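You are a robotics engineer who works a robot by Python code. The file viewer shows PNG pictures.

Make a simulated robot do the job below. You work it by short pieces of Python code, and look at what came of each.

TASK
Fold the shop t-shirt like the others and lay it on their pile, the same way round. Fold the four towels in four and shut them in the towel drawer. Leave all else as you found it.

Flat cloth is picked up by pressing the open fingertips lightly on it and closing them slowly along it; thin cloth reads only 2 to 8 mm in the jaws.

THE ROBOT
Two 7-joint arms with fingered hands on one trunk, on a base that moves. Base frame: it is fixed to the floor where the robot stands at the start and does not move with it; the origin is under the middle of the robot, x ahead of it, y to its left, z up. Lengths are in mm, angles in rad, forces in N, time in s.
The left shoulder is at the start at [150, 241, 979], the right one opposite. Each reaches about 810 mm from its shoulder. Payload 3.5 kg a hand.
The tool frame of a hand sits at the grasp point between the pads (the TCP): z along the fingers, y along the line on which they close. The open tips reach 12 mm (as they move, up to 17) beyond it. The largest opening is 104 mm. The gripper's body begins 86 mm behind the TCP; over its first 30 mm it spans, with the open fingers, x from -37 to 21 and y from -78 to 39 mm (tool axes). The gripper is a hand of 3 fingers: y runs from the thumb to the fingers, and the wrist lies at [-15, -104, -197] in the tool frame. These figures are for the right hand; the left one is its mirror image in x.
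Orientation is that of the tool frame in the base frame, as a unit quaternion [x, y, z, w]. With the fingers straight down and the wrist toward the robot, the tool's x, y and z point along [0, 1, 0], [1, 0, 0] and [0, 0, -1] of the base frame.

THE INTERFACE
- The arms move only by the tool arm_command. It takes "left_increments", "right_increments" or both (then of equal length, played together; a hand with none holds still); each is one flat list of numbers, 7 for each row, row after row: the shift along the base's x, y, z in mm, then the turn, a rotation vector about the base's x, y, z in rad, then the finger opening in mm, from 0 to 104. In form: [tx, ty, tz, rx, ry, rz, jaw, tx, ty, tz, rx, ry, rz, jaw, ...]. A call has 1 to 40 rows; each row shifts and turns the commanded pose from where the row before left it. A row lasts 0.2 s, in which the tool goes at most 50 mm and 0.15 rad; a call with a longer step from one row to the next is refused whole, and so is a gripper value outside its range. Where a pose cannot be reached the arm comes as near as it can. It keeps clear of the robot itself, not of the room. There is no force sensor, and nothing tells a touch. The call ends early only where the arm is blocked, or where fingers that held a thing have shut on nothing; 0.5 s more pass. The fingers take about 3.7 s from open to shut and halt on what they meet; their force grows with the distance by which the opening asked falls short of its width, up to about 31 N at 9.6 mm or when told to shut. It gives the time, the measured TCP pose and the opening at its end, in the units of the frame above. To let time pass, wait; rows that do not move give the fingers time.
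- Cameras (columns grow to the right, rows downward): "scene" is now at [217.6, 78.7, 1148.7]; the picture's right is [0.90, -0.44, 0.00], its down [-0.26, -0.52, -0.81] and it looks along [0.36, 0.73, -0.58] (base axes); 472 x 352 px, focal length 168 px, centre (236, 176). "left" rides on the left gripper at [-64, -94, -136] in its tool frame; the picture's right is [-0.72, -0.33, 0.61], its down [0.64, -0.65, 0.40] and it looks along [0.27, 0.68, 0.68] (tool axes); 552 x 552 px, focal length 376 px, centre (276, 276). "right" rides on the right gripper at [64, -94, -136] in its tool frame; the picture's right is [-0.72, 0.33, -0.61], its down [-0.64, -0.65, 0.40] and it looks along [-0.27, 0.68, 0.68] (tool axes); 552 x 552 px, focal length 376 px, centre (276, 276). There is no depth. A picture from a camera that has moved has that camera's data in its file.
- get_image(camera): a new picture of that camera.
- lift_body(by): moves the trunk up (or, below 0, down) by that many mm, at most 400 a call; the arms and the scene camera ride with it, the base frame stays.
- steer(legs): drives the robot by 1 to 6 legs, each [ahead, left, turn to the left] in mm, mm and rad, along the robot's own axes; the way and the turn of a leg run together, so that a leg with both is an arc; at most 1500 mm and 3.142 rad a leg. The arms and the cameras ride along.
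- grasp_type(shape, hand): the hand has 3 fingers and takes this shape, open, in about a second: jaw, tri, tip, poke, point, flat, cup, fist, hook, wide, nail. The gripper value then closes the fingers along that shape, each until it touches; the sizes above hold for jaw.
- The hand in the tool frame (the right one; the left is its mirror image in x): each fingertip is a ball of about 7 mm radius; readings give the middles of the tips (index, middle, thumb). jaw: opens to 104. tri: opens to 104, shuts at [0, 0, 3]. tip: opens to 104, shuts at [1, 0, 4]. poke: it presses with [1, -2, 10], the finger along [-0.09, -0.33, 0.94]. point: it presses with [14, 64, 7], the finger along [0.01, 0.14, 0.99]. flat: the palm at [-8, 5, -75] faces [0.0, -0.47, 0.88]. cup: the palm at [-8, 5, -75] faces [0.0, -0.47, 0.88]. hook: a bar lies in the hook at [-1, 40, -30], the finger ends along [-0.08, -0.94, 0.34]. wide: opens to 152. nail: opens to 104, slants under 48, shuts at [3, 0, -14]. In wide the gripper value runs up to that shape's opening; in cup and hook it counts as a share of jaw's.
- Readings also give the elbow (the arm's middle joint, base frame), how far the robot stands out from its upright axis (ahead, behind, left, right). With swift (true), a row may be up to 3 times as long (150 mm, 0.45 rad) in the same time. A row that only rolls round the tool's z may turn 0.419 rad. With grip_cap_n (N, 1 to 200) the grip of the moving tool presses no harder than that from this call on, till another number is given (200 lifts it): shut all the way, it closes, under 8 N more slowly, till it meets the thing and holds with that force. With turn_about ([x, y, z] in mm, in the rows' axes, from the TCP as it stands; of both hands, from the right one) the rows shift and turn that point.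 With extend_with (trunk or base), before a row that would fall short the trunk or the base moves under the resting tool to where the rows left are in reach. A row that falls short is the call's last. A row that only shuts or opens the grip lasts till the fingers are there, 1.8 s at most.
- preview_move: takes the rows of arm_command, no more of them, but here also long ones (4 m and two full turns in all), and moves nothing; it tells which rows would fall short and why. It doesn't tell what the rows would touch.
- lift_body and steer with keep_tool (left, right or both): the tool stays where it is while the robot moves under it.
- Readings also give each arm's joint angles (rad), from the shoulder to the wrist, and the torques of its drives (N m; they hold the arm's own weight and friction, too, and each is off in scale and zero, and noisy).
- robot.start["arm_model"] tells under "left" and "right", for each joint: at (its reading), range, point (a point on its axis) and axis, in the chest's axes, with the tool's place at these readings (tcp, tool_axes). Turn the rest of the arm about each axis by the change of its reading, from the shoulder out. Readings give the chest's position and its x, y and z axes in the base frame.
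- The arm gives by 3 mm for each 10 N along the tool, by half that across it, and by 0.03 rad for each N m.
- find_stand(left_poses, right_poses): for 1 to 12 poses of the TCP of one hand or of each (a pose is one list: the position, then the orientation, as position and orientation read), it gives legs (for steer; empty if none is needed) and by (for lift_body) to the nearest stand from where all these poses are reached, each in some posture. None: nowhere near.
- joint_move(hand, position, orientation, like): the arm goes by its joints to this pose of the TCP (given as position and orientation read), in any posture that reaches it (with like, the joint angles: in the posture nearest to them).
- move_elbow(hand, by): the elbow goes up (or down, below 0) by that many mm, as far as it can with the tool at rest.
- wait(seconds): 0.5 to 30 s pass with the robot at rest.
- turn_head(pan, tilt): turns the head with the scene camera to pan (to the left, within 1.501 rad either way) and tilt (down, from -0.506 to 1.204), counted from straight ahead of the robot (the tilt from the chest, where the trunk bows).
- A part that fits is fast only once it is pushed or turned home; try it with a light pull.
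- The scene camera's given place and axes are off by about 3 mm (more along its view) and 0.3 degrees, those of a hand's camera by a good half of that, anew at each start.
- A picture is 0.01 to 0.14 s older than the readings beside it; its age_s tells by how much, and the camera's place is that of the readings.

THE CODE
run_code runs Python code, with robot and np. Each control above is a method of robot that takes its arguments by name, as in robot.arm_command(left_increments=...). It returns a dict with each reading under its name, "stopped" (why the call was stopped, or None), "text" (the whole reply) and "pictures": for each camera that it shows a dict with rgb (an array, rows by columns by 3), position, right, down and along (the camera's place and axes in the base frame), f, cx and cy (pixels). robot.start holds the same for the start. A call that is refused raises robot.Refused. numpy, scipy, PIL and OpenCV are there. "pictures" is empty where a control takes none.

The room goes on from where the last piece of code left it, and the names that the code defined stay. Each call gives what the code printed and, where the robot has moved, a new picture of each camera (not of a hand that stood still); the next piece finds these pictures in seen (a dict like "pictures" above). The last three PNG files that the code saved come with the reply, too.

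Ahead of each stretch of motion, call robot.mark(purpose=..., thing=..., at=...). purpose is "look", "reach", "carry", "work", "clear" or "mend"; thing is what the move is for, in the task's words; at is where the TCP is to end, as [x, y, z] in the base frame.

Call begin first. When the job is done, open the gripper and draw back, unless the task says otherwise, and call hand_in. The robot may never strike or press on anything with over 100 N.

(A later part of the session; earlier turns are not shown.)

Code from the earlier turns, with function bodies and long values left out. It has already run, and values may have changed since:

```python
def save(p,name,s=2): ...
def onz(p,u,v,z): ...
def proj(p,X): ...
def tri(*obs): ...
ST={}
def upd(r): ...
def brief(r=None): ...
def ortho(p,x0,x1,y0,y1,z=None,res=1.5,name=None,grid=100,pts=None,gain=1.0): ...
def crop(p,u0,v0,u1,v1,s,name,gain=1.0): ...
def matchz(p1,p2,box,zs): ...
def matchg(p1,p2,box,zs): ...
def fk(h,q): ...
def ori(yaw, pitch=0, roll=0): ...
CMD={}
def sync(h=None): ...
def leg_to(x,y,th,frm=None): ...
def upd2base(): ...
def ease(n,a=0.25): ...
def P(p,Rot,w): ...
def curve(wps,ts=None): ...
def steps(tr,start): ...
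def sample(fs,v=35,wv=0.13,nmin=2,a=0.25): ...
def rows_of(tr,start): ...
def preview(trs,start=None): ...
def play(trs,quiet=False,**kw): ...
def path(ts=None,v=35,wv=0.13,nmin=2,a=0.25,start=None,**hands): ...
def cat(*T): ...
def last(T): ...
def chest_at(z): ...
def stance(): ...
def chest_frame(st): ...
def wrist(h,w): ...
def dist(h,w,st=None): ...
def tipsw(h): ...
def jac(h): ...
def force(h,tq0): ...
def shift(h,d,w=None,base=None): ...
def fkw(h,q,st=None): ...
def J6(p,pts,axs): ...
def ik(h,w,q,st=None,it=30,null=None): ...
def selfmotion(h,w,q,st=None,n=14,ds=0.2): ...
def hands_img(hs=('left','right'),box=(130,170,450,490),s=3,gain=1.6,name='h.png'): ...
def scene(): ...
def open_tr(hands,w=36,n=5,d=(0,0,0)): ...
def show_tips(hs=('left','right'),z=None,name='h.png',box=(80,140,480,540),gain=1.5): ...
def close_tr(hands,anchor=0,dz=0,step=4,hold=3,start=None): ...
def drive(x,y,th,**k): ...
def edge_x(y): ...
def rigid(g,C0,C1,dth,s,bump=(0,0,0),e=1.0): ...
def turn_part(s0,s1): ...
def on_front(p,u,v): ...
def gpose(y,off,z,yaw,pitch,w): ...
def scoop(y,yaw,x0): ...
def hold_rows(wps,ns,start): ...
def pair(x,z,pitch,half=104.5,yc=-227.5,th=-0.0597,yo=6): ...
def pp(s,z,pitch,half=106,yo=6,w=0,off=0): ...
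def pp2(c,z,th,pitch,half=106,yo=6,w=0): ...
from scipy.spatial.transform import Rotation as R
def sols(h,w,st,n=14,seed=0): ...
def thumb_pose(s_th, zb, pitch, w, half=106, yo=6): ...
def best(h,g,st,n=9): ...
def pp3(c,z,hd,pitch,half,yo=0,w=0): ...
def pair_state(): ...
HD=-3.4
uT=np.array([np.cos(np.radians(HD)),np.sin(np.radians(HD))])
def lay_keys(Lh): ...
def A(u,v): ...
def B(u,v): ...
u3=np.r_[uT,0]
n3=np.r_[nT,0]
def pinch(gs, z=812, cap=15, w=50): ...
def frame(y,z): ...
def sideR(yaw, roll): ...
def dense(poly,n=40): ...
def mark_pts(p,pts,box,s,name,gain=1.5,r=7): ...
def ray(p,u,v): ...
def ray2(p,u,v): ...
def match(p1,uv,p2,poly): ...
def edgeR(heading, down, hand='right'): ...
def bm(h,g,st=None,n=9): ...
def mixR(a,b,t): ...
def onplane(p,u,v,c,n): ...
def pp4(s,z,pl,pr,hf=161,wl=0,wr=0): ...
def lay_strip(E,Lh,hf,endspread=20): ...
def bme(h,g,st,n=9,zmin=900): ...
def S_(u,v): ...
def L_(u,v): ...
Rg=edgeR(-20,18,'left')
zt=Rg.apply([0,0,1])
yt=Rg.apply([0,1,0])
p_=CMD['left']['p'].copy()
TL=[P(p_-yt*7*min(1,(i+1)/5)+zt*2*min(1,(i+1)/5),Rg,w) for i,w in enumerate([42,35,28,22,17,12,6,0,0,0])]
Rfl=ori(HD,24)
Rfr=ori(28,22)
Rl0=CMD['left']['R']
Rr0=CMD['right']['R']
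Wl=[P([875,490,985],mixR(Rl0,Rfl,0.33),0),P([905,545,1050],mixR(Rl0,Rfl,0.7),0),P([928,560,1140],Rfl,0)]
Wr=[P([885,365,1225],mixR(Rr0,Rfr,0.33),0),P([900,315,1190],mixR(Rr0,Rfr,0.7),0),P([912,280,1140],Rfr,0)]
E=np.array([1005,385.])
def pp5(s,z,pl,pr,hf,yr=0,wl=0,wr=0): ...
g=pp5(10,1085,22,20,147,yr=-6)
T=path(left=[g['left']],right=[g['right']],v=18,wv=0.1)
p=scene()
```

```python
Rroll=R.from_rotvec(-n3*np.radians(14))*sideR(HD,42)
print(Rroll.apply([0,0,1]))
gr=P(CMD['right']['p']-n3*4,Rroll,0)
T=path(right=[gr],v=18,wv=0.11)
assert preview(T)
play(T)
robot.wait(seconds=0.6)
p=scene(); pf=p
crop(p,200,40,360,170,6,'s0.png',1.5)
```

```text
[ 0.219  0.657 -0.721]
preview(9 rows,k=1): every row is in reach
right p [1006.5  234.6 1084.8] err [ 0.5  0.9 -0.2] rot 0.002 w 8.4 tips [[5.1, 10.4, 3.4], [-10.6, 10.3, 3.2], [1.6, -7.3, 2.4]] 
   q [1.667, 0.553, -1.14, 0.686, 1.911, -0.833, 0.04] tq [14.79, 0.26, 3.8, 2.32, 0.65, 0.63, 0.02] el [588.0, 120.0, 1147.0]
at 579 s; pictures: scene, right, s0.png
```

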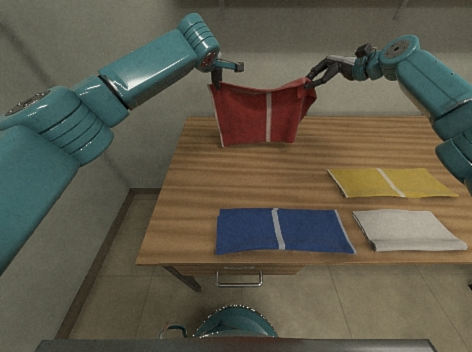

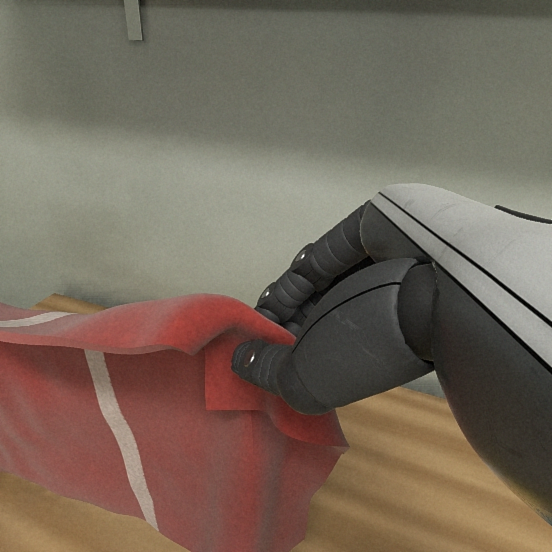

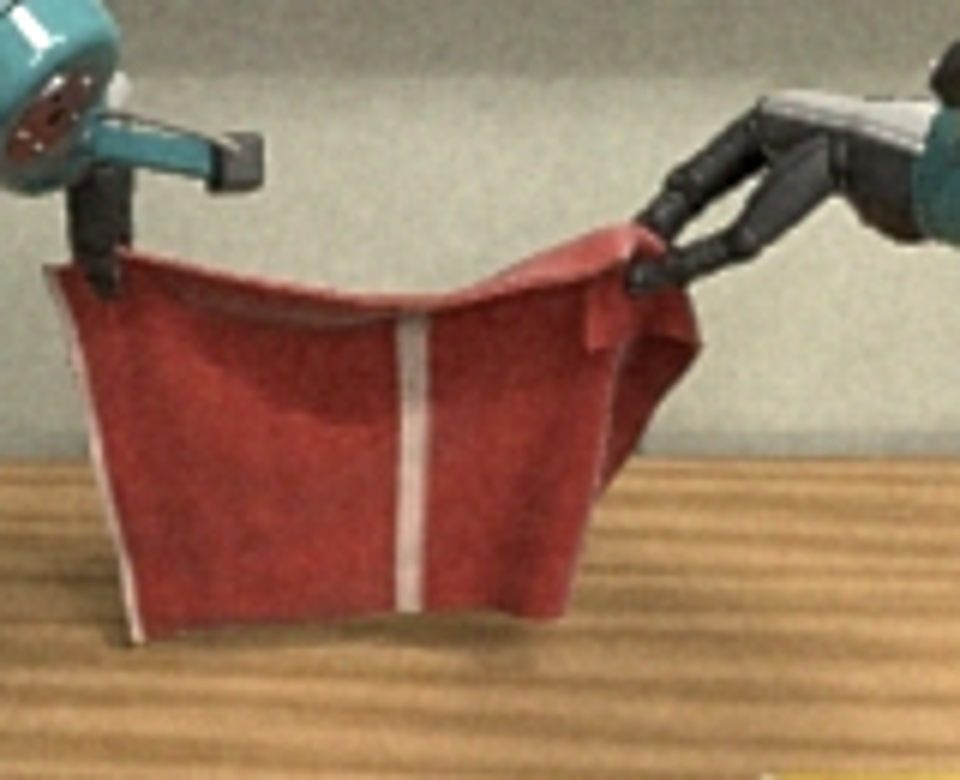

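```python
robot.mark(purpose="mend", thing="open the red towel's side flap", at=[1006,234,1085])
Rroll=R.from_rotvec(-n3*np.radians(20))*sideR(HD-14,-14)
gr=P(CMD['right']['p']-n3*2,Rroll,0)
T=path(right=[gr],v=18,wv=0.13)
assert preview(T)
play(T)
robot.wait(seconds=0.6)
p=scene(); pf=p
crop(p,200,40,360,170,6,'s0.png',1.5)
```

```text
preview(10 rows,k=1): every row is in reach
right p [1006.4  232.4 1085.3] err [0.5 0.7 0.3] rot 0.004 w 8.1 tips [[5.0, 11.1, 4.0], [-11.2, 10.9, 4.2], [1.3, -4.7, 0.8]] 
   q [1.998, 0.358, -1.799, 1.004, 0.93, -1.134, 1.061] tq [15.29, 0.5, 3.49, -1.65, -0.87, 0.1, 0.12] el [605.0, 176.0, 1224.0]
at 582 s; pictures: scene, right, s0.png
```

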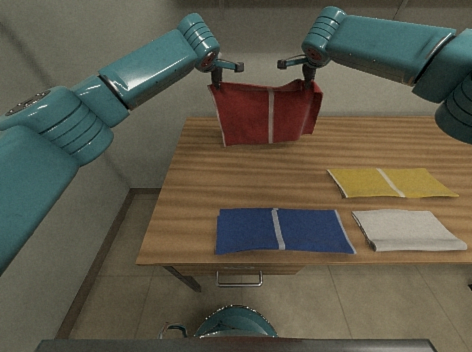

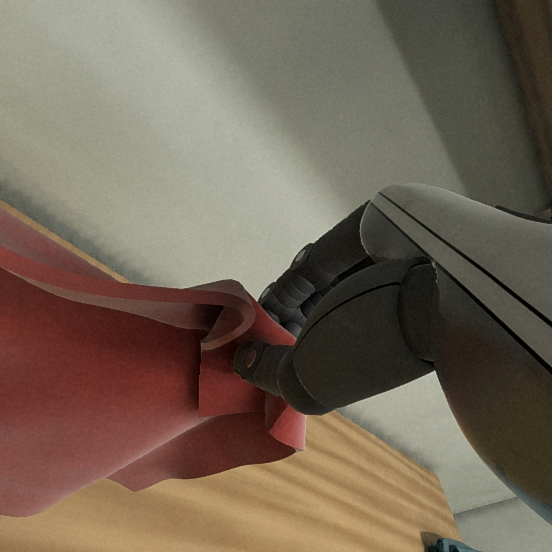

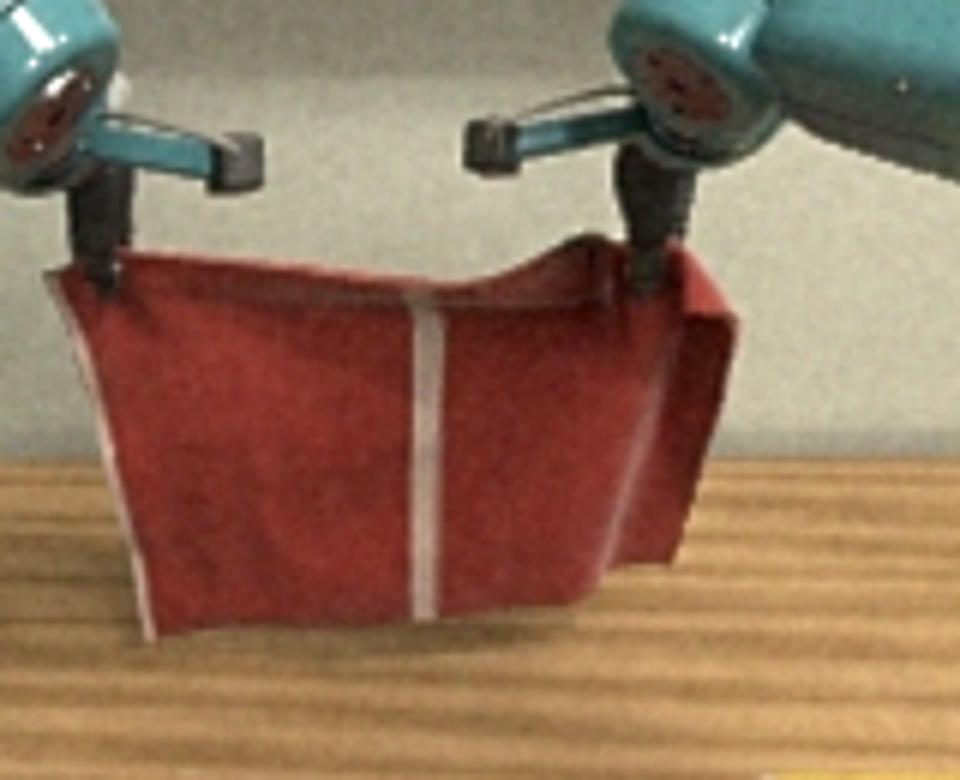

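```python
Lk=robot.get_image(camera='left')['pictures']['left']; Rr=seen['right']
crop(Lk,452,460,552,552,5,'l.png',1.5)
print('BL',tri((pf,225,146.7),(Lk,537,541)))
print('BR',tri((pf,200+672/6,40+563/6),(Rr,134,491)))
print('front fold',tri((pf,200+580/6,40+603/6),(Rr,25,517)))
c=(ST['left']['p']+ST['right']['p'])/2
print(onplane(pf,200+425/6,40+620/6,c,u3),onplane(pf,225,146.7,c,u3))
```

```text
BL (array([1025.1,  523.1,  829.5]), [array([-0.9, -0.2]), array([ 5.9, -1.6])])
BR (array([1009.2,  150.7,  890.4]), [array([-0.5,  0.2]), array([2.5, 0.2])])
front fold (array([988.6, 219.5, 874.9]), [array([-0.7,  0.1]), array([4.4, 0.9])])
[1011.33   317.549  847.937] [1023.307  519.156  829.71 ]
at 582 s; pictures: l.png
```

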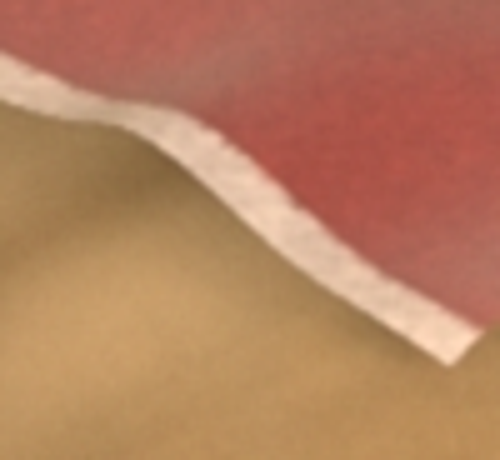

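```python
robot.mark(purpose="carry", thing="spread the red towel flat on the table", at=[770,440,868])
Rr0=CMD['right']['R']
def redpose(sl,zl,sr,zr,dy,pl,Rr_,hf=149):
    cl=np.r_[E,0]+u3*sl+n3*(hf+dy-2)+[0,0,zl]; cr=np.r_[E,0]+u3*sr+n3*(-hf+dy-2)+[0,0,zr]
    return {'left':P(cl,ori(HD,pl),0),'right':P(cr,Rr_,0)}
Rend=ori(HD+4,4)
W=[redpose(-2,1058,0,1018,0,22,Rr0,148),redpose(-35,1036,-30,990,6,22,Rr0,148),redpose(-115,982,-100,945,18,22,mixR(Rr0,Rend,0.2)),
   redpose(-190,920,-165,900,32,22,mixR(Rr0,Rend,0.55)),redpose(-258,868,-220,866,42,22,Rend,148)]
T=path(left=[x['left'] for x in W],right=[x['right'] for x in W],v=22,wv=0.1)
print(len(T['left']),[round(np.linalg.norm(a['p']-b['p'])) for a,b in zip(T['left'],T['right'])][::4],np.linalg.norm(CMD['left']['p']-CMD['right']['p']))
assert preview(T)
play(T)
p=scene(); pg=p
crop(p,190,120,370,230,5,'s0.png',1.5)
```

```text
32 [300, 299, 298, 299, 300, 300, 299, 299] 300.0
preview(32 rows,k=1): every row is in reach
left p [758.7 588.7 867.7] err [ 0.1  0.7 -0.3] rot 0.006 w 1.1 tips [[-8.1, 8.3, 4.2], [11.4, 4.0, 2.1], [-1.9, -6.1, 1.9]] 
   q [1.244, 0.63, -1.609, 2.232, 0.026, -1.606, 1.604] tq [10.54, 0.16, 4.95, 2.23, -0.69, -0.18, 0.11] el [594.0, 893.0, 1030.0]
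right p [779.5 291.6 866.2] err [0.5 1.4 0.2] rot 0.004 w 6.7 tips [[6.3, 10.1, 3.4], [-10.8, 9.9, 4.2], [1.7, -8.1, 1.7]] 
   q [1.785, 0.859, -1.977, 2.056, 0.649, -1.04, 1.487] tq [10.77, -0.07, 5.31, 0.32, -0.49, 0.16, -0.01] el [530.0, 48.1, 1153.0]
at 589 s; pictures: scene, right, left, s0.png
```

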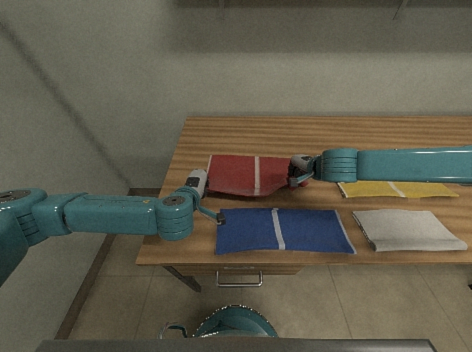

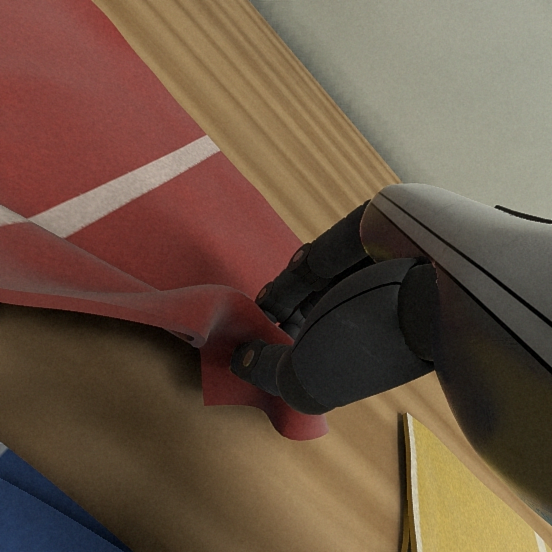

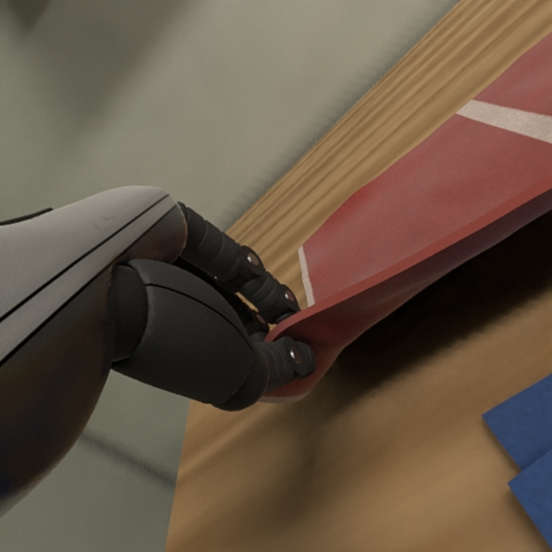

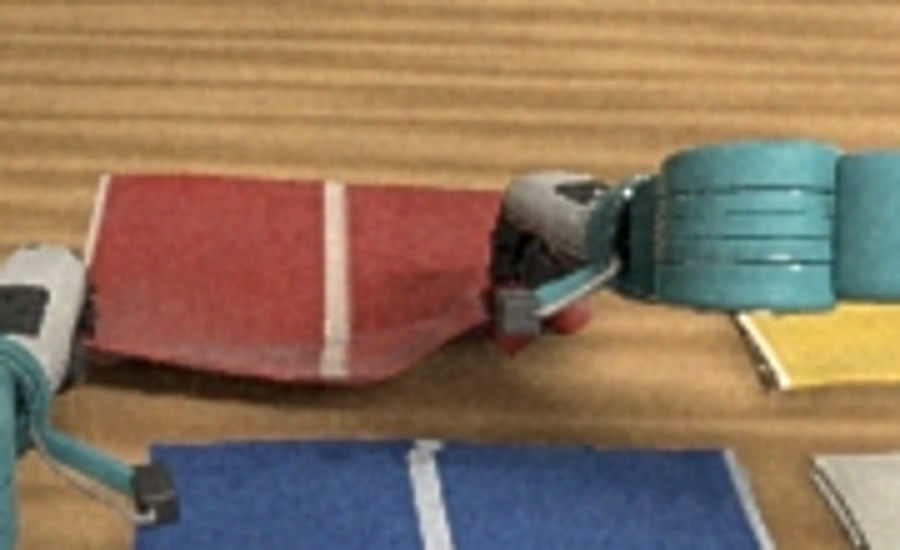

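```python
pl=CMD['left']['p'].copy(); pr=CMD['right']['p'].copy()
Rl_=CMD['left']['R']; Rr_=ori(HD+22,-3)
a=P([pl[0]-8,pl[1],826],Rl_,0); b=P([pr[0]+2,pr[1]-2,828],Rr_,0)
T=path(left=[a],right=[b],v=12,wv=0.08)
a2=P(a['p']+[0,2,0],Rl_,28); b2=P(b['p']+[-4,-2,-4],Rr_,40)
T2=path(left=[a2],right=[b2],nmin=7,start=last(T))
a3=P(a2['p']+[-2,46,4],Rl_,36); b3=P(b2['p']+[-2,-2,26],Rr_,46)
a4=P([800,630,890],ori(HD,2),48); b4=P([790,205,895],ori(HD+4,2),48)
T3=path(left=[a3,a4],right=[b3,b4],v=22,start=last(T2))
assert preview(cat(T,T2,T3))
play(cat(T,T2),quiet=True)
robot.mark(purpose="reach", thing="red towel's long midline", at=[860,420,813])
play(T3)
p=scene(); ph=p
ortho(p,680,1080,140,680,z=804.5,res=0.6,name='o.png',grid=50,gain=1.5)
```

```text
preview(26 rows,k=1): every row is in reach
left p [800.3 630.9 890.3] err [0.3 0.9 0.3] rot 0.004 w 46.6 tips [[-6.2, 31.7, 4.4], [11.0, 30.4, 4.3], [0.3, -31.4, 3.2]] 
   q [1.45, 0.73, -1.475, 2.023, 0.679, -1.398, 1.342] tq [11.79, 0.98, 5.52, 0.83, -0.56, 0.19, 0.14] el [601.0, 917.0, 1089.0]
right p [791.  205.7 895.3] err [1.  0.7 0.3] rot 0.003 w 45.9 tips [[6.2, 30.1, 4.1], [-10.9, 31.0, 4.9], [0.2, -30.9, 2.8]] 
   q [1.941, 1.049, -2.054, 1.967, 0.89, -0.866, 1.161] tq [8.99, -0.55, 5.52, 0.36, -0.47, 0.13, 0.12] el [482.0, 13.0, 1178.0]
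at 596 s; pictures: scene, right, left, o.png
```

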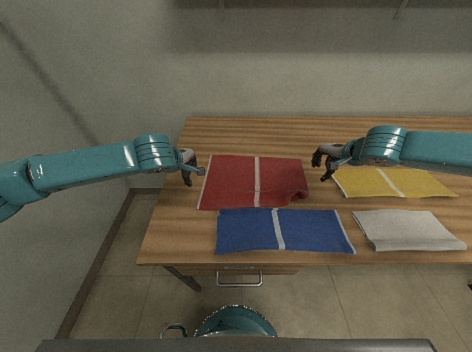

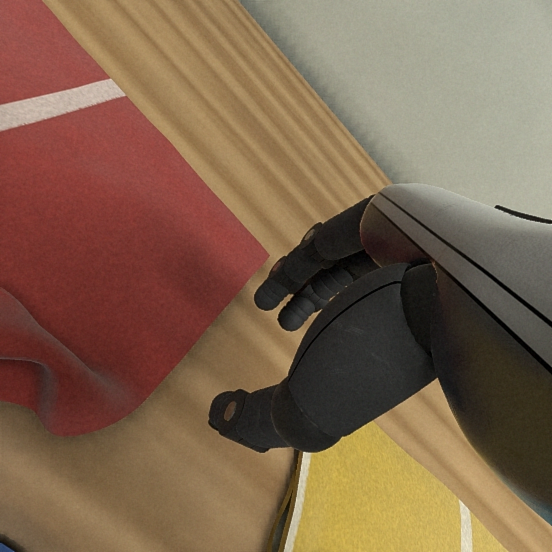

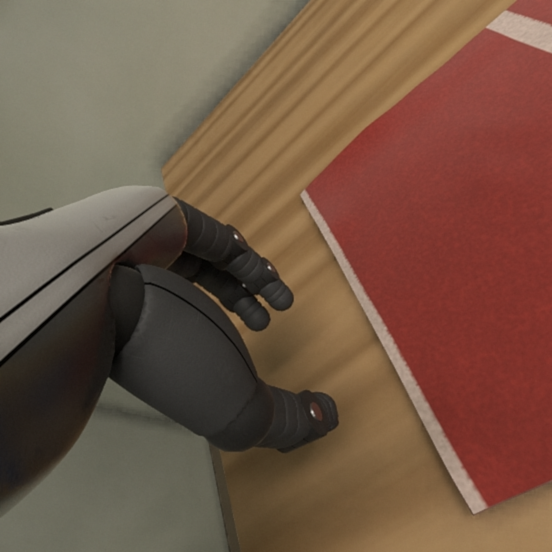

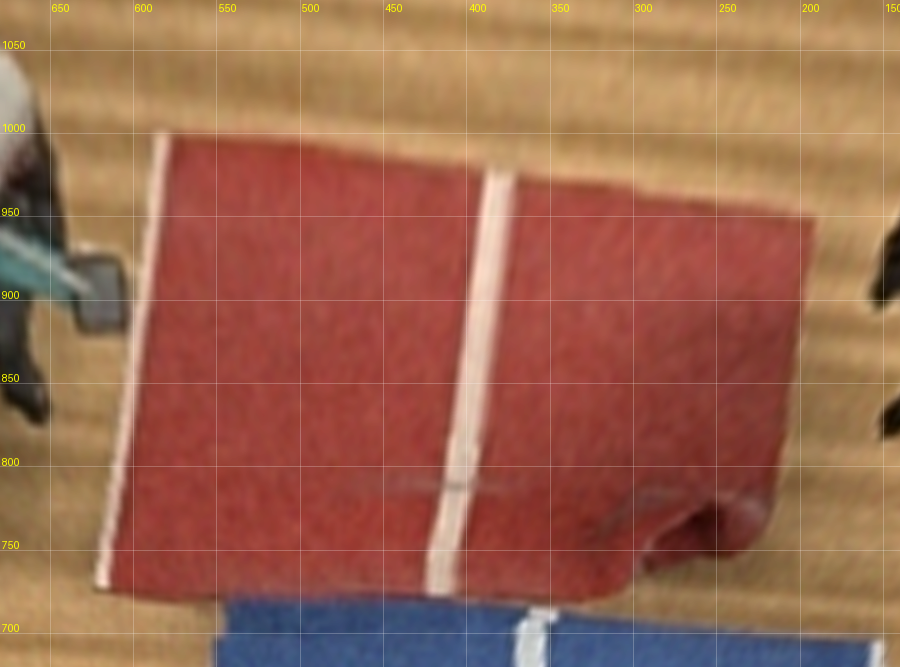

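```python
L=seen['left']; Rr=seen['right']
FL=onz(L,301,194,804.5); NL=onz(L,475,513,804.5); FR=onz(Rr,268.5,255,804.5)
print(FL,NL,FR,np.linalg.norm(FL-NL),np.linalg.norm(FL-FR))
nn=(FL-FR)[:2]; nn/=np.linalg.norm(nn); uu=np.array([nn[1],-nn[0]]); hdR=np.degrees(np.arctan2(uu[1],uu[0]))
hw=np.linalg.norm(FL-NL)/2
ml=FL[:2]-uu*hw-nn*30; mr=FR[:2]-uu*hw+nn*30
print(hdR,ml,mr)
T=path(left=[P([*ml,845],ori(hdR,0),48)],right=[P([*mr,845],ori(hdR,0),48)],v=24)
assert preview(T)
play(T,quiet=True)
pinch({'left':(ml,ori(hdR,0)),'right':(mr,ori(hdR,0))},w=48)
robot.mark(purpose="work", thing="fold the red towel in half", at=[850,400,985])
cR=(ml+mr)/2; hfR=np.linalg.norm(ml-mr)/2+1.5
g=pp3(cR+uu*10,985,hdR,0,hfR)
T=path(left=[g['left']],right=[g['right']],v=24)
if min(ST['left']['w'],ST['right']['w'])>5 and preview(T):
    play(T)
    robot.wait(seconds=0.5)
p=scene(); pi_=p
crop(p,180,90,360,210,5,'s0.png',1.4)
```

```text
[998.699 584.507 804.5  ] [726.43  622.313 804.5  ] [948.194 195.245 804.5  ] 274.8810346747412 392.5247134995919
-7.392607589375541 [858.541 572.441] [815.755 242.68 ]
preview(5 rows,k=1): every row is in reach
preview(5 rows,k=1): every row is in reach
{'left': array([859.5, 572.8, 814.7]), 'right': array([816.6, 244.3, 814.9])}
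{'left': (10.4, np.float64(814.1)), 'right': (9.2, np.float64(814.3))}
preview(10 rows,k=1): every row is in reach
left p [868.8 572.9 985.1] err [0.1 0.3 0.1] rot 0.004 w 7.3 tips [[-4.8, 9.3, 3.1], [11.1, 8.3, 2.9], [-1.7, -7.1, 1.0]] 
   q [1.653, 0.471, -1.361, 1.632, 0.939, -1.431, 1.07] tq [14.83, 0.47, 5.71, 0.53, -0.55, 0.14, 0.22] el [643.0, 847.0, 1137.0]
right p [825.5 241.1 985.5] err [0.  1.2 0.5] rot 0.003 w 6.2 tips [[7.4, 8.7, 3.3], [-10.8, 8.6, 2.4], [1.6, -5.9, 2.0]] 
   q [2.096, 0.862, -1.946, 1.848, 1.164, -1.108, 1.185] tq [11.06, -1.28, 5.44, -1.33, -0.51, 0.18, 0.1] el [520.0, 49.0, 1221.0]
at 606 s; pictures: scene, right, left, s0.png
```

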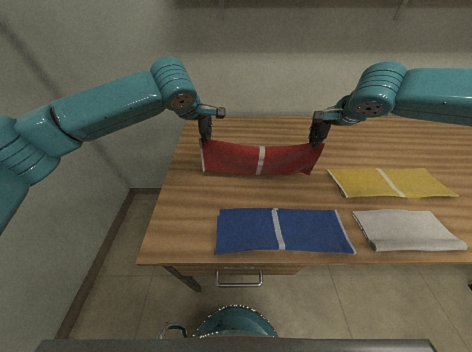

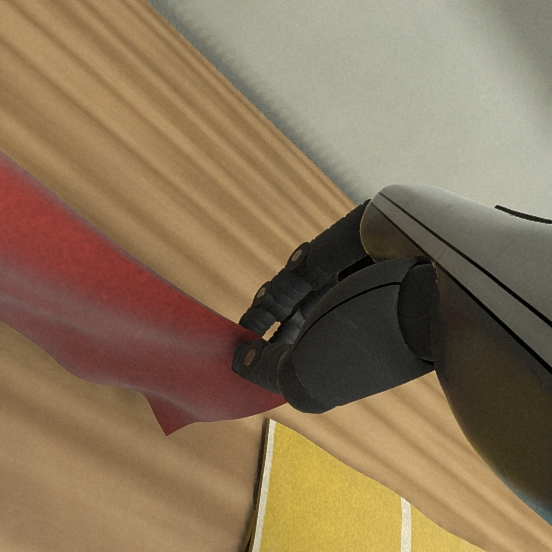

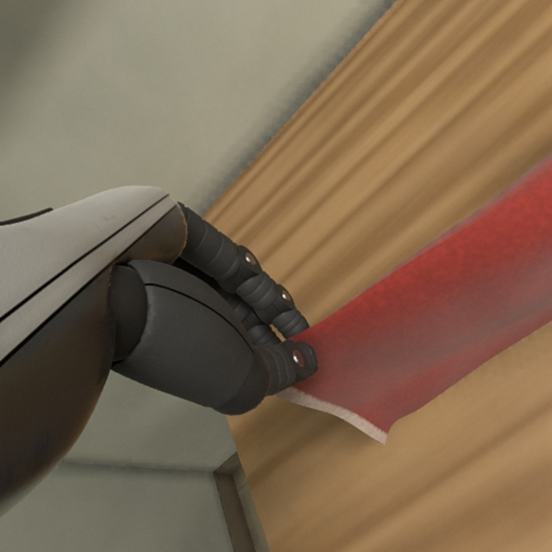

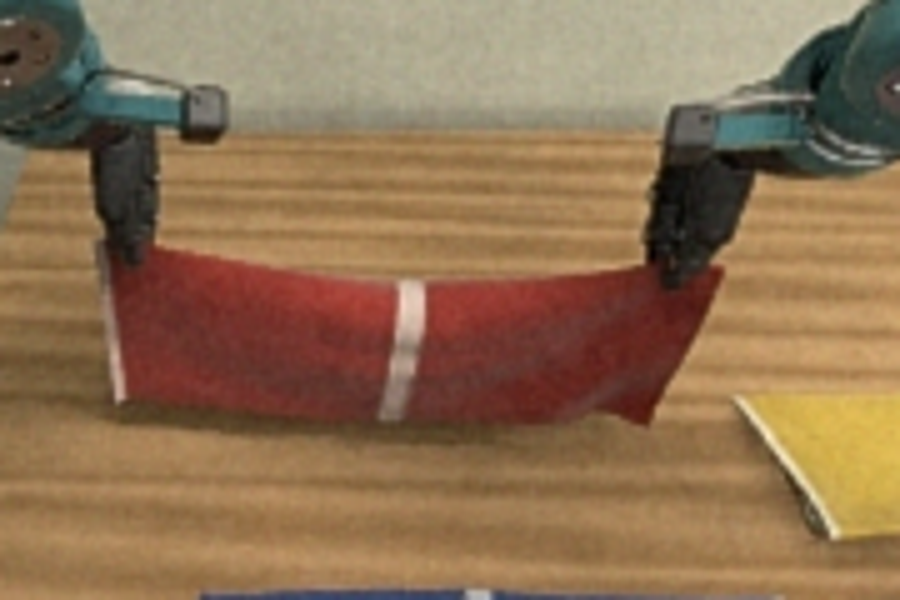

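```python
robot.mark(purpose="carry", thing="half-folded red towel to a free spot", at=[782,350,824])
E=np.array([926,342.])
TA,TB=lay_strip(E,134,hfR+2,-15)
assert preview(cat(TA,TB))
play(TA,quiet=True)
robot.mark(purpose="clear", thing="half-folded red towel", at=[832,347,975])
play(TB)
p=scene(); pj=p
ortho(p,520,980,100,620,z=808,res=0.6,name='o.png',grid=50,gain=1.5)
```

```text
preview(74 rows,k=2): every row is in reach
left p [841.9 502.3 974.5] err [ 0.6  0.2 -0.5] rot 0.002 w 44.7 tips [[-6.1, 29.2, 4.7], [10.9, 29.2, 4.6], [-0.7, -30.2, 2.7]] 
   q [1.585, 0.269, -1.332, 1.627, 0.775, -1.581, 1.253] tq [14.13, -0.04, 5.4, 0.9, -0.65, 0.07, 0.14] el [654.0, 787.0, 1115.9]
right p [823.5 194.4 974.7] err [ 0.5  1.3 -0.3] rot 0.004 w 45.3 tips [[7.3, 30.1, 4.6], [-12.1, 29.9, 4.2], [-0.2, -30.7, 3.0]] 
   q [1.913, 1.035, -1.751, 1.855, 1.1, -1.072, 0.965] tq [10.28, -0.03, 5.53, -0.16, -0.48, 0.4, 0.06] el [488.0, 17.0, 1181.0]
at 623 s; pictures: scene, right, left, o.png
```

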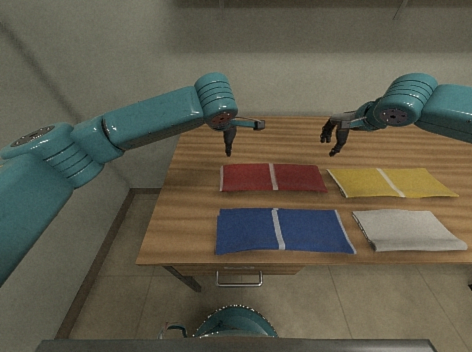

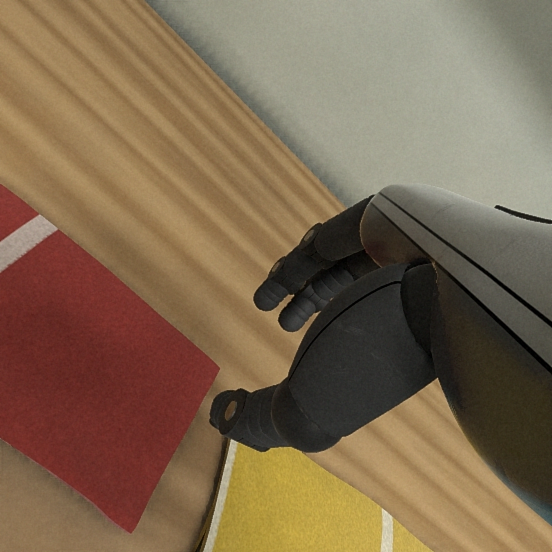

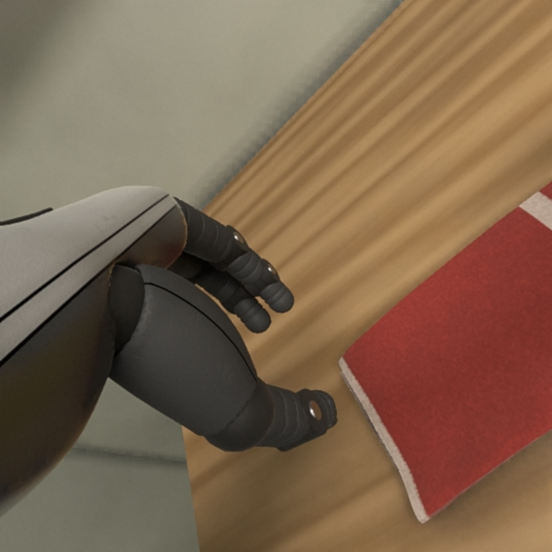

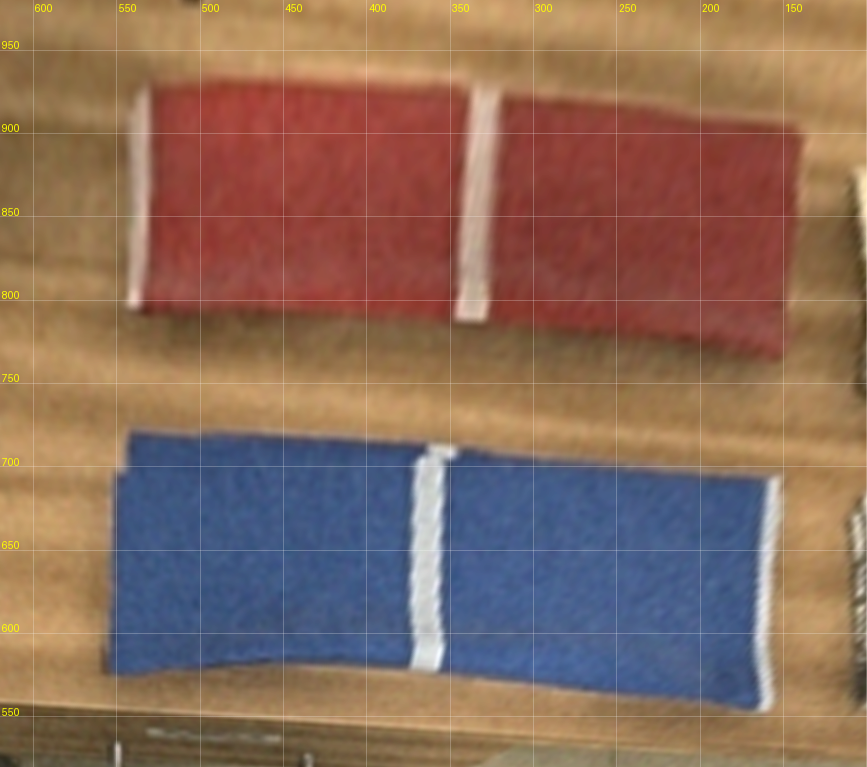

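```python
Hc=np.array([517.3,490,695.3])
for st in ([262,-10,0.9,1160],[262,0,1.2,1160],[240,30,0.8,1160],[262,20,0.6,1160]):
    print(st)
    for yaw,pi in [(HD,50),(HD+20,50),(HD,65),(HD+20,35)]:
        out=[]
        for d in (0,150,300):
            g=P(Hc-u3*d,ori(yaw,pi),0); out.append((round(dist('left',g,st)),bme('left',g,st,zmin=0)))
        print('  ',round(yaw),pi,out)
```

```text
[262, -10, 0.9, 1160]
   -3 50 [(551, (0.83, 941)), (527, (1.04, 949)), (546, (0.69, 959))]
   17 50 [(512, (0.81, 882)), (485, (1.14, 927)), (502, (1.0, 980))]
   -3 65 [(594, (-9, 0)), (574, (0.51, 921)), (592, (-9, 0))]
   17 35 [(479, (0.87, 890)), (444, (0.9, 912)), (457, (0.98, 1051))]
[262, 0, 1.2, 1160]
   -3 50 [(595, (-9, 0)), (559, (0.74, 958)), (562, (0.69, 956))]
   17 50 [(554, (0.58, 918)), (513, (1.01, 935)), (514, (1.14, 926))]
   -3 65 [(635, (-9, 0)), (603, (-9, 0)), (607, (-9, 0))]
   17 35 [(526, (0.6, 905)), (477, (1.09, 958)), (473, (1.07, 949))]
[240, 30, 0.8, 1160]
   -3 50 [(522, (1.04, 942)), (497, (1.18, 937)), (515, (0.81, 962))]
   17 50 [(490, (0.85, 880)), (460, (0.99, 935)), (477, (0.9, 997))]
   -3 65 [(568, (0.61, 912)), (546, (0.74, 905)), (564, (0.36, 927))]
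   17 35 [(455, (0.96, 920)), (415, (0.76, 925)), (429, (0.83, 1045))]
[262, 20, 0.6, 1160]
   -3 50 [(498, (1.22, 951)), (493, (1.0, 983)), (531, (0.62, 969))]
   17 50 [(465, (0.9, 889)), (456, (0.74, 961)), (495, (0.56, 903))]
   -3 65 [(547, (0.87, 899)), (543, (0.63, 915)), (579, (0.09, 919))]
   17 35 [(425, (0.81, 965)), (409, (0.67, 1000)), (446, (0.54, 918))]
at 623 s; pictures: none, as the robot has not moved
```

```python
robot.mark(purpose="reach", thing="towel drawer's handle", at=[517,490,695])
drive(252,10,0.8)
RH=ori(HD,52); zH=RH.apply([0,0,1])
pre=P(Hc-zH*62,RH,40)
via=P([480,480,880],mixR(CMD['left']['R'],RH,0.55),42)
T=path(left=[via,pre],v=36)
print([x['p'].round() for x in T['left']][::2])
assert preview(T)
play(T)
L=robot.get_image(camera='left')['pictures']['left']; pk=scene()
mark_pts(L,[Hc,[521.4,558.7,695.4],[513.3,425.8,695]],(0,0,552,552),2,'l.png',gain=1.5,r=5)
```

```text
left [642.5 435.5 974.4] [0.379 0.925 0.016 0.005] w 44.7 q [1.585, 0.269, -1.332, 1.628, 0.773, -1.581, 1.257] el [305.0, 482.0, 1116.0]
right [862.  218.8 974.7] [0.379 0.925 0.018 0.006] w 45.3 q [1.913, 1.035, -1.751, 1.855, 1.1, -1.07, 0.967] el [774.0, -151.0, 1181.0]
base [249.7, 10.0, 0.791] chest [ 291.    51.9 1158.5] t 625.9
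stance [ 248.342    8.866    0.79  1158.5  ]
[array([635., 437., 972.]), array([592., 448., 958.]), array([530., 464., 931.]), array([488., 476., 898.]), array([477., 483., 861.]), array([472., 489., 818.]), array([469., 492., 770.]), array([469., 493., 739.])]
preview(16 rows,k=1): every row is in reach
left p [468.6 492.  734.3] err [ 0.1 -0.9  0.8] rot 0.003 w 41.0 tips [[-6.5, 27.6, 4.6], [10.8, 27.1, 4.1], [-0.2, -28.4, 4.1]] 
   q [0.157, 0.417, -0.154, 1.337, -0.895, 0.84, 1.192] tq [5.61, 3.76, 2.33, 4.09, 0.72, 0.3, 0.16] el [68.0, 335.0, 877.0]
at 630 s; pictures: scene, right, left, l.png
```

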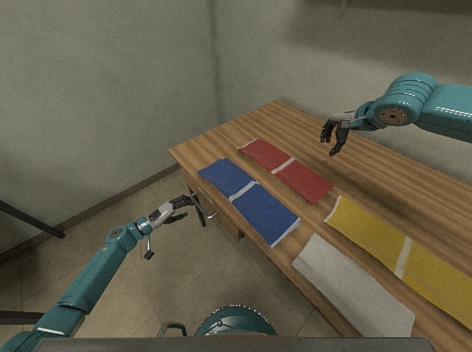

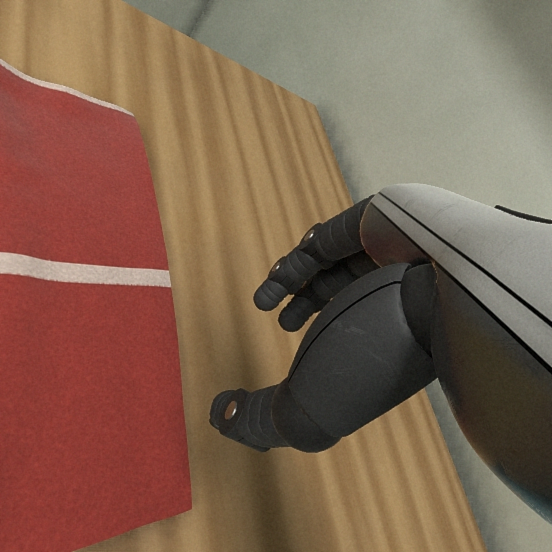

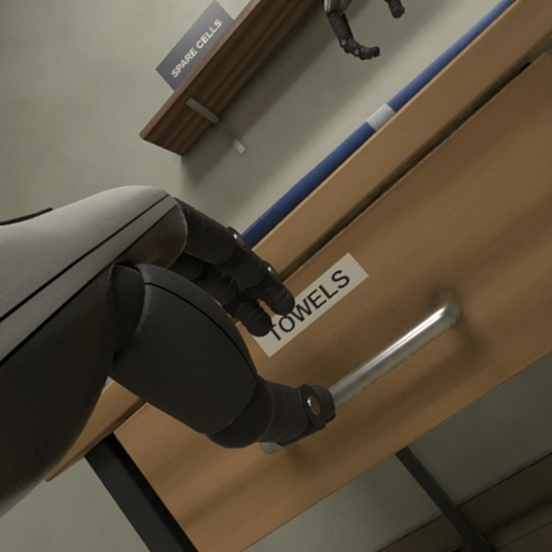

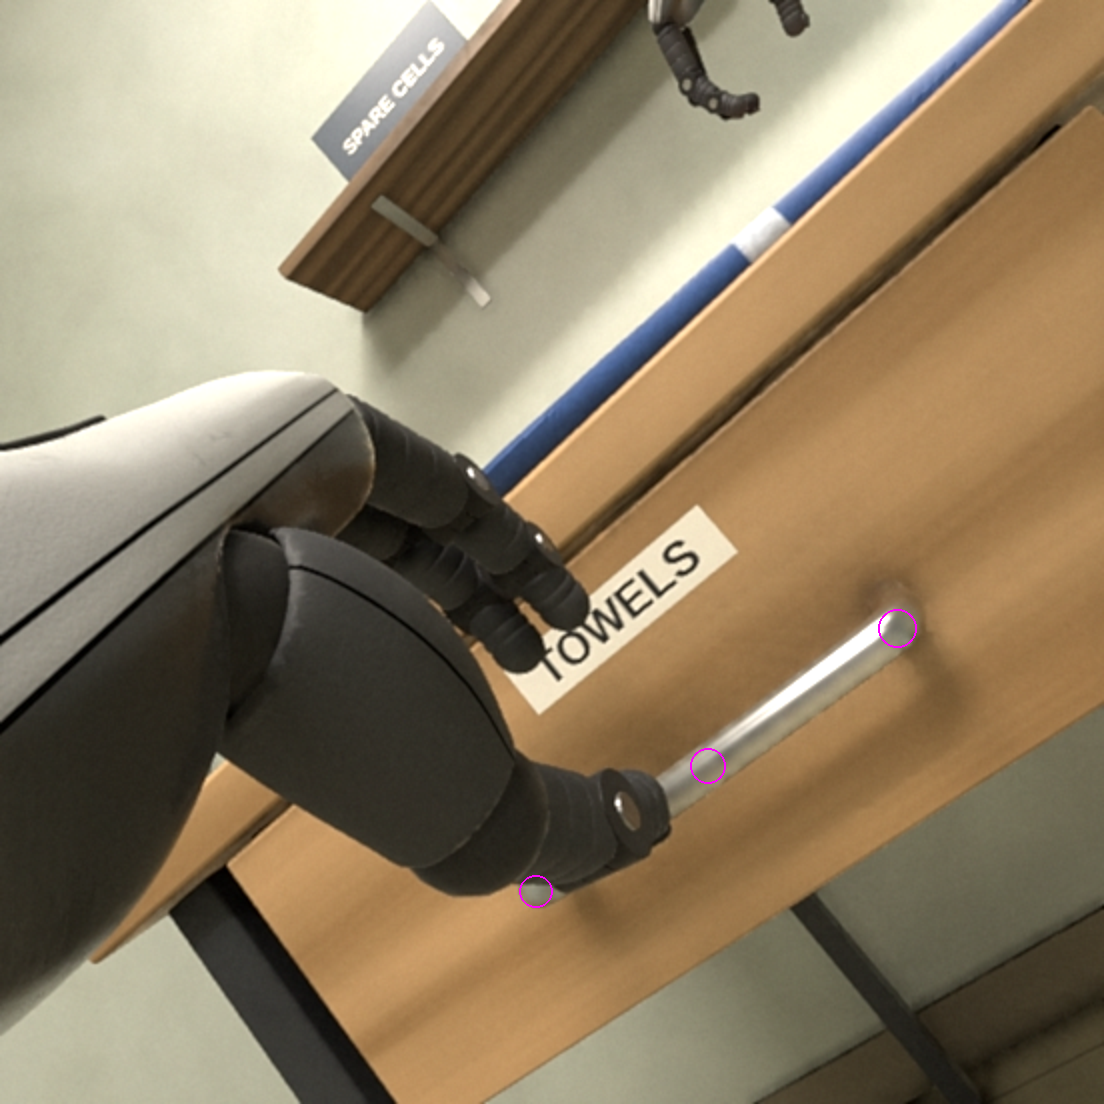

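```python
gH=P(Hc+zH*5,RH,32)
T=path(left=[gH],v=18)
T=cat(T,{'left':[P(gH['p'],RH,w) for w in (24,17,12,0,0,0,0)]})
assert preview(T)
play(T,grip_cap_n=200)
tqH=np.array(ST['left']['tq'])
```

```text
preview(12 rows,k=1): every row is in reach
left p [522.1 488.6 688.6] err [ 0.9 -1.2 -3.6] rot 0.001 w 9.6 tips [[-4.6, 4.8, 1.3], [11.2, 7.3, -0.4], [-0.3, -6.8, 1.1]] 
   q [0.346, 0.262, -0.195, 0.983, -0.901, 0.909, 1.014] tq [15.23, 0.73, 3.57, 9.76, 3.0, 2.04, 0.33] el [138.0, 342.0, 871.0]
at 633 s; pictures: scene, left
```

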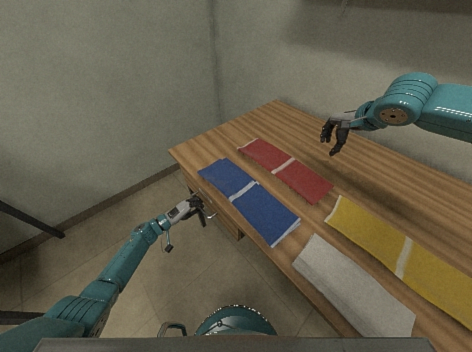

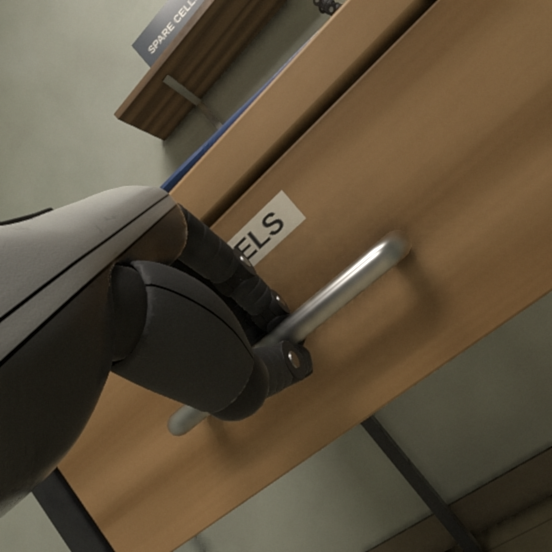

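```python
robot.mark(purpose="work", thing="pull the towel drawer open", at=[322,501,688])
h0=np.array([521.8,488.8,688.0])
T=path(left=[P(h0-u3*6,RH,0)],nmin=2)
T=cat(T,path(left=[P(h0-u3*200,RH,0)],v=20,start=last(T)))
assert preview(T)
play(T)
p=scene()
crop(p,90,130,290,300,5,'s0.png',1.5)
```

```text
preview(15 rows,k=1): every row is in reach
left p [324.3 500.6 686. ] err [ 2.1 -0.1 -2. ] rot 0.003 w 4.8 tips [[-6.6, 4.8, 2.6], [11.5, 4.7, 0.7], [0.0, -3.9, -0.1]] 
   q [-0.026, 0.513, 0.033, 1.127, -0.73, 1.19, 0.974] tq [5.64, 8.17, 4.28, 6.25, 2.47, 2.15, 0.3] el [13.0, 323.0, 892.0]
at 637 s; pictures: scene, left, s0.png
```

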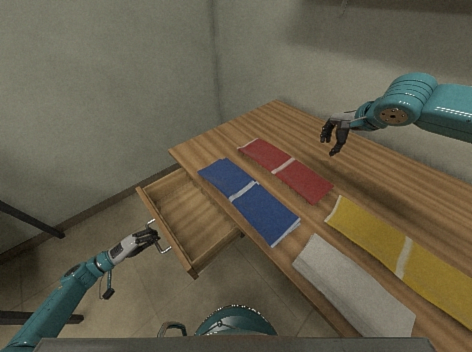

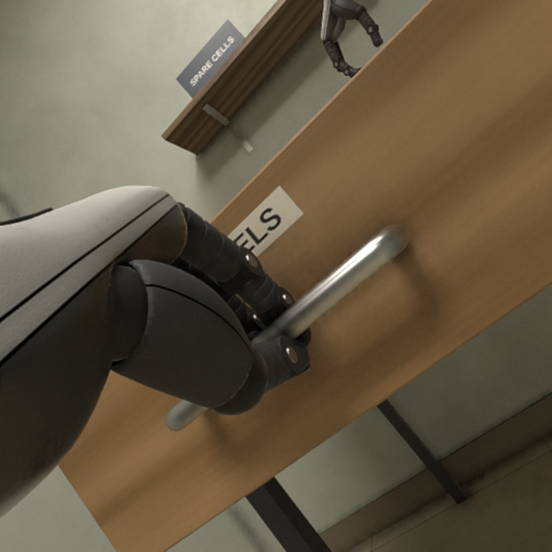

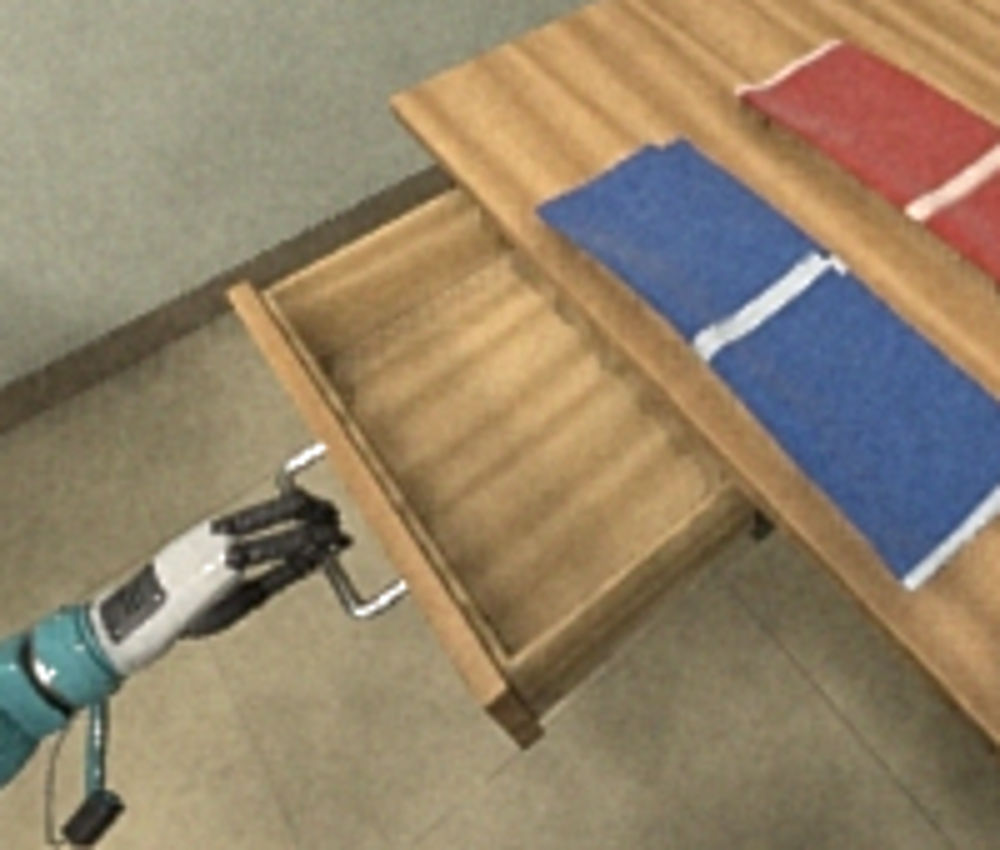

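```python
h0[2]=686.5
for d in (225,250,275,300):
    T=path(left=[P(h0-u3*d,RH,0)],v=12)
    r=play(T,quiet=True,grip_cap_n=18)
    e=(ST['left']['p']-CMD['left']['p'])@u3
    print(d,round(e,1),ST['left']['w'],ST['left']['tq'])
    if e>5: break
p=scene(); pl_=p
crop(p,70,130,290,320,5,'s0.png',1.5)
```

```text
225 2.4 3.9 [4.3, 9.33, 4.55, 4.97, 2.0, 0.97, 0.21]
250 1.9 4.3 [4.13, 9.89, 4.61, 4.26, 1.99, 1.22, 0.2]
275 1.9 2.4 [2.9, 10.1, 4.38, 3.85, 1.92, 1.52, 0.22]
300 1.8 0.9 [2.08, 10.24, 3.29, 2.93, 1.53, 1.81, 0.3]
at 641 s; pictures: scene, left, s0.png
```

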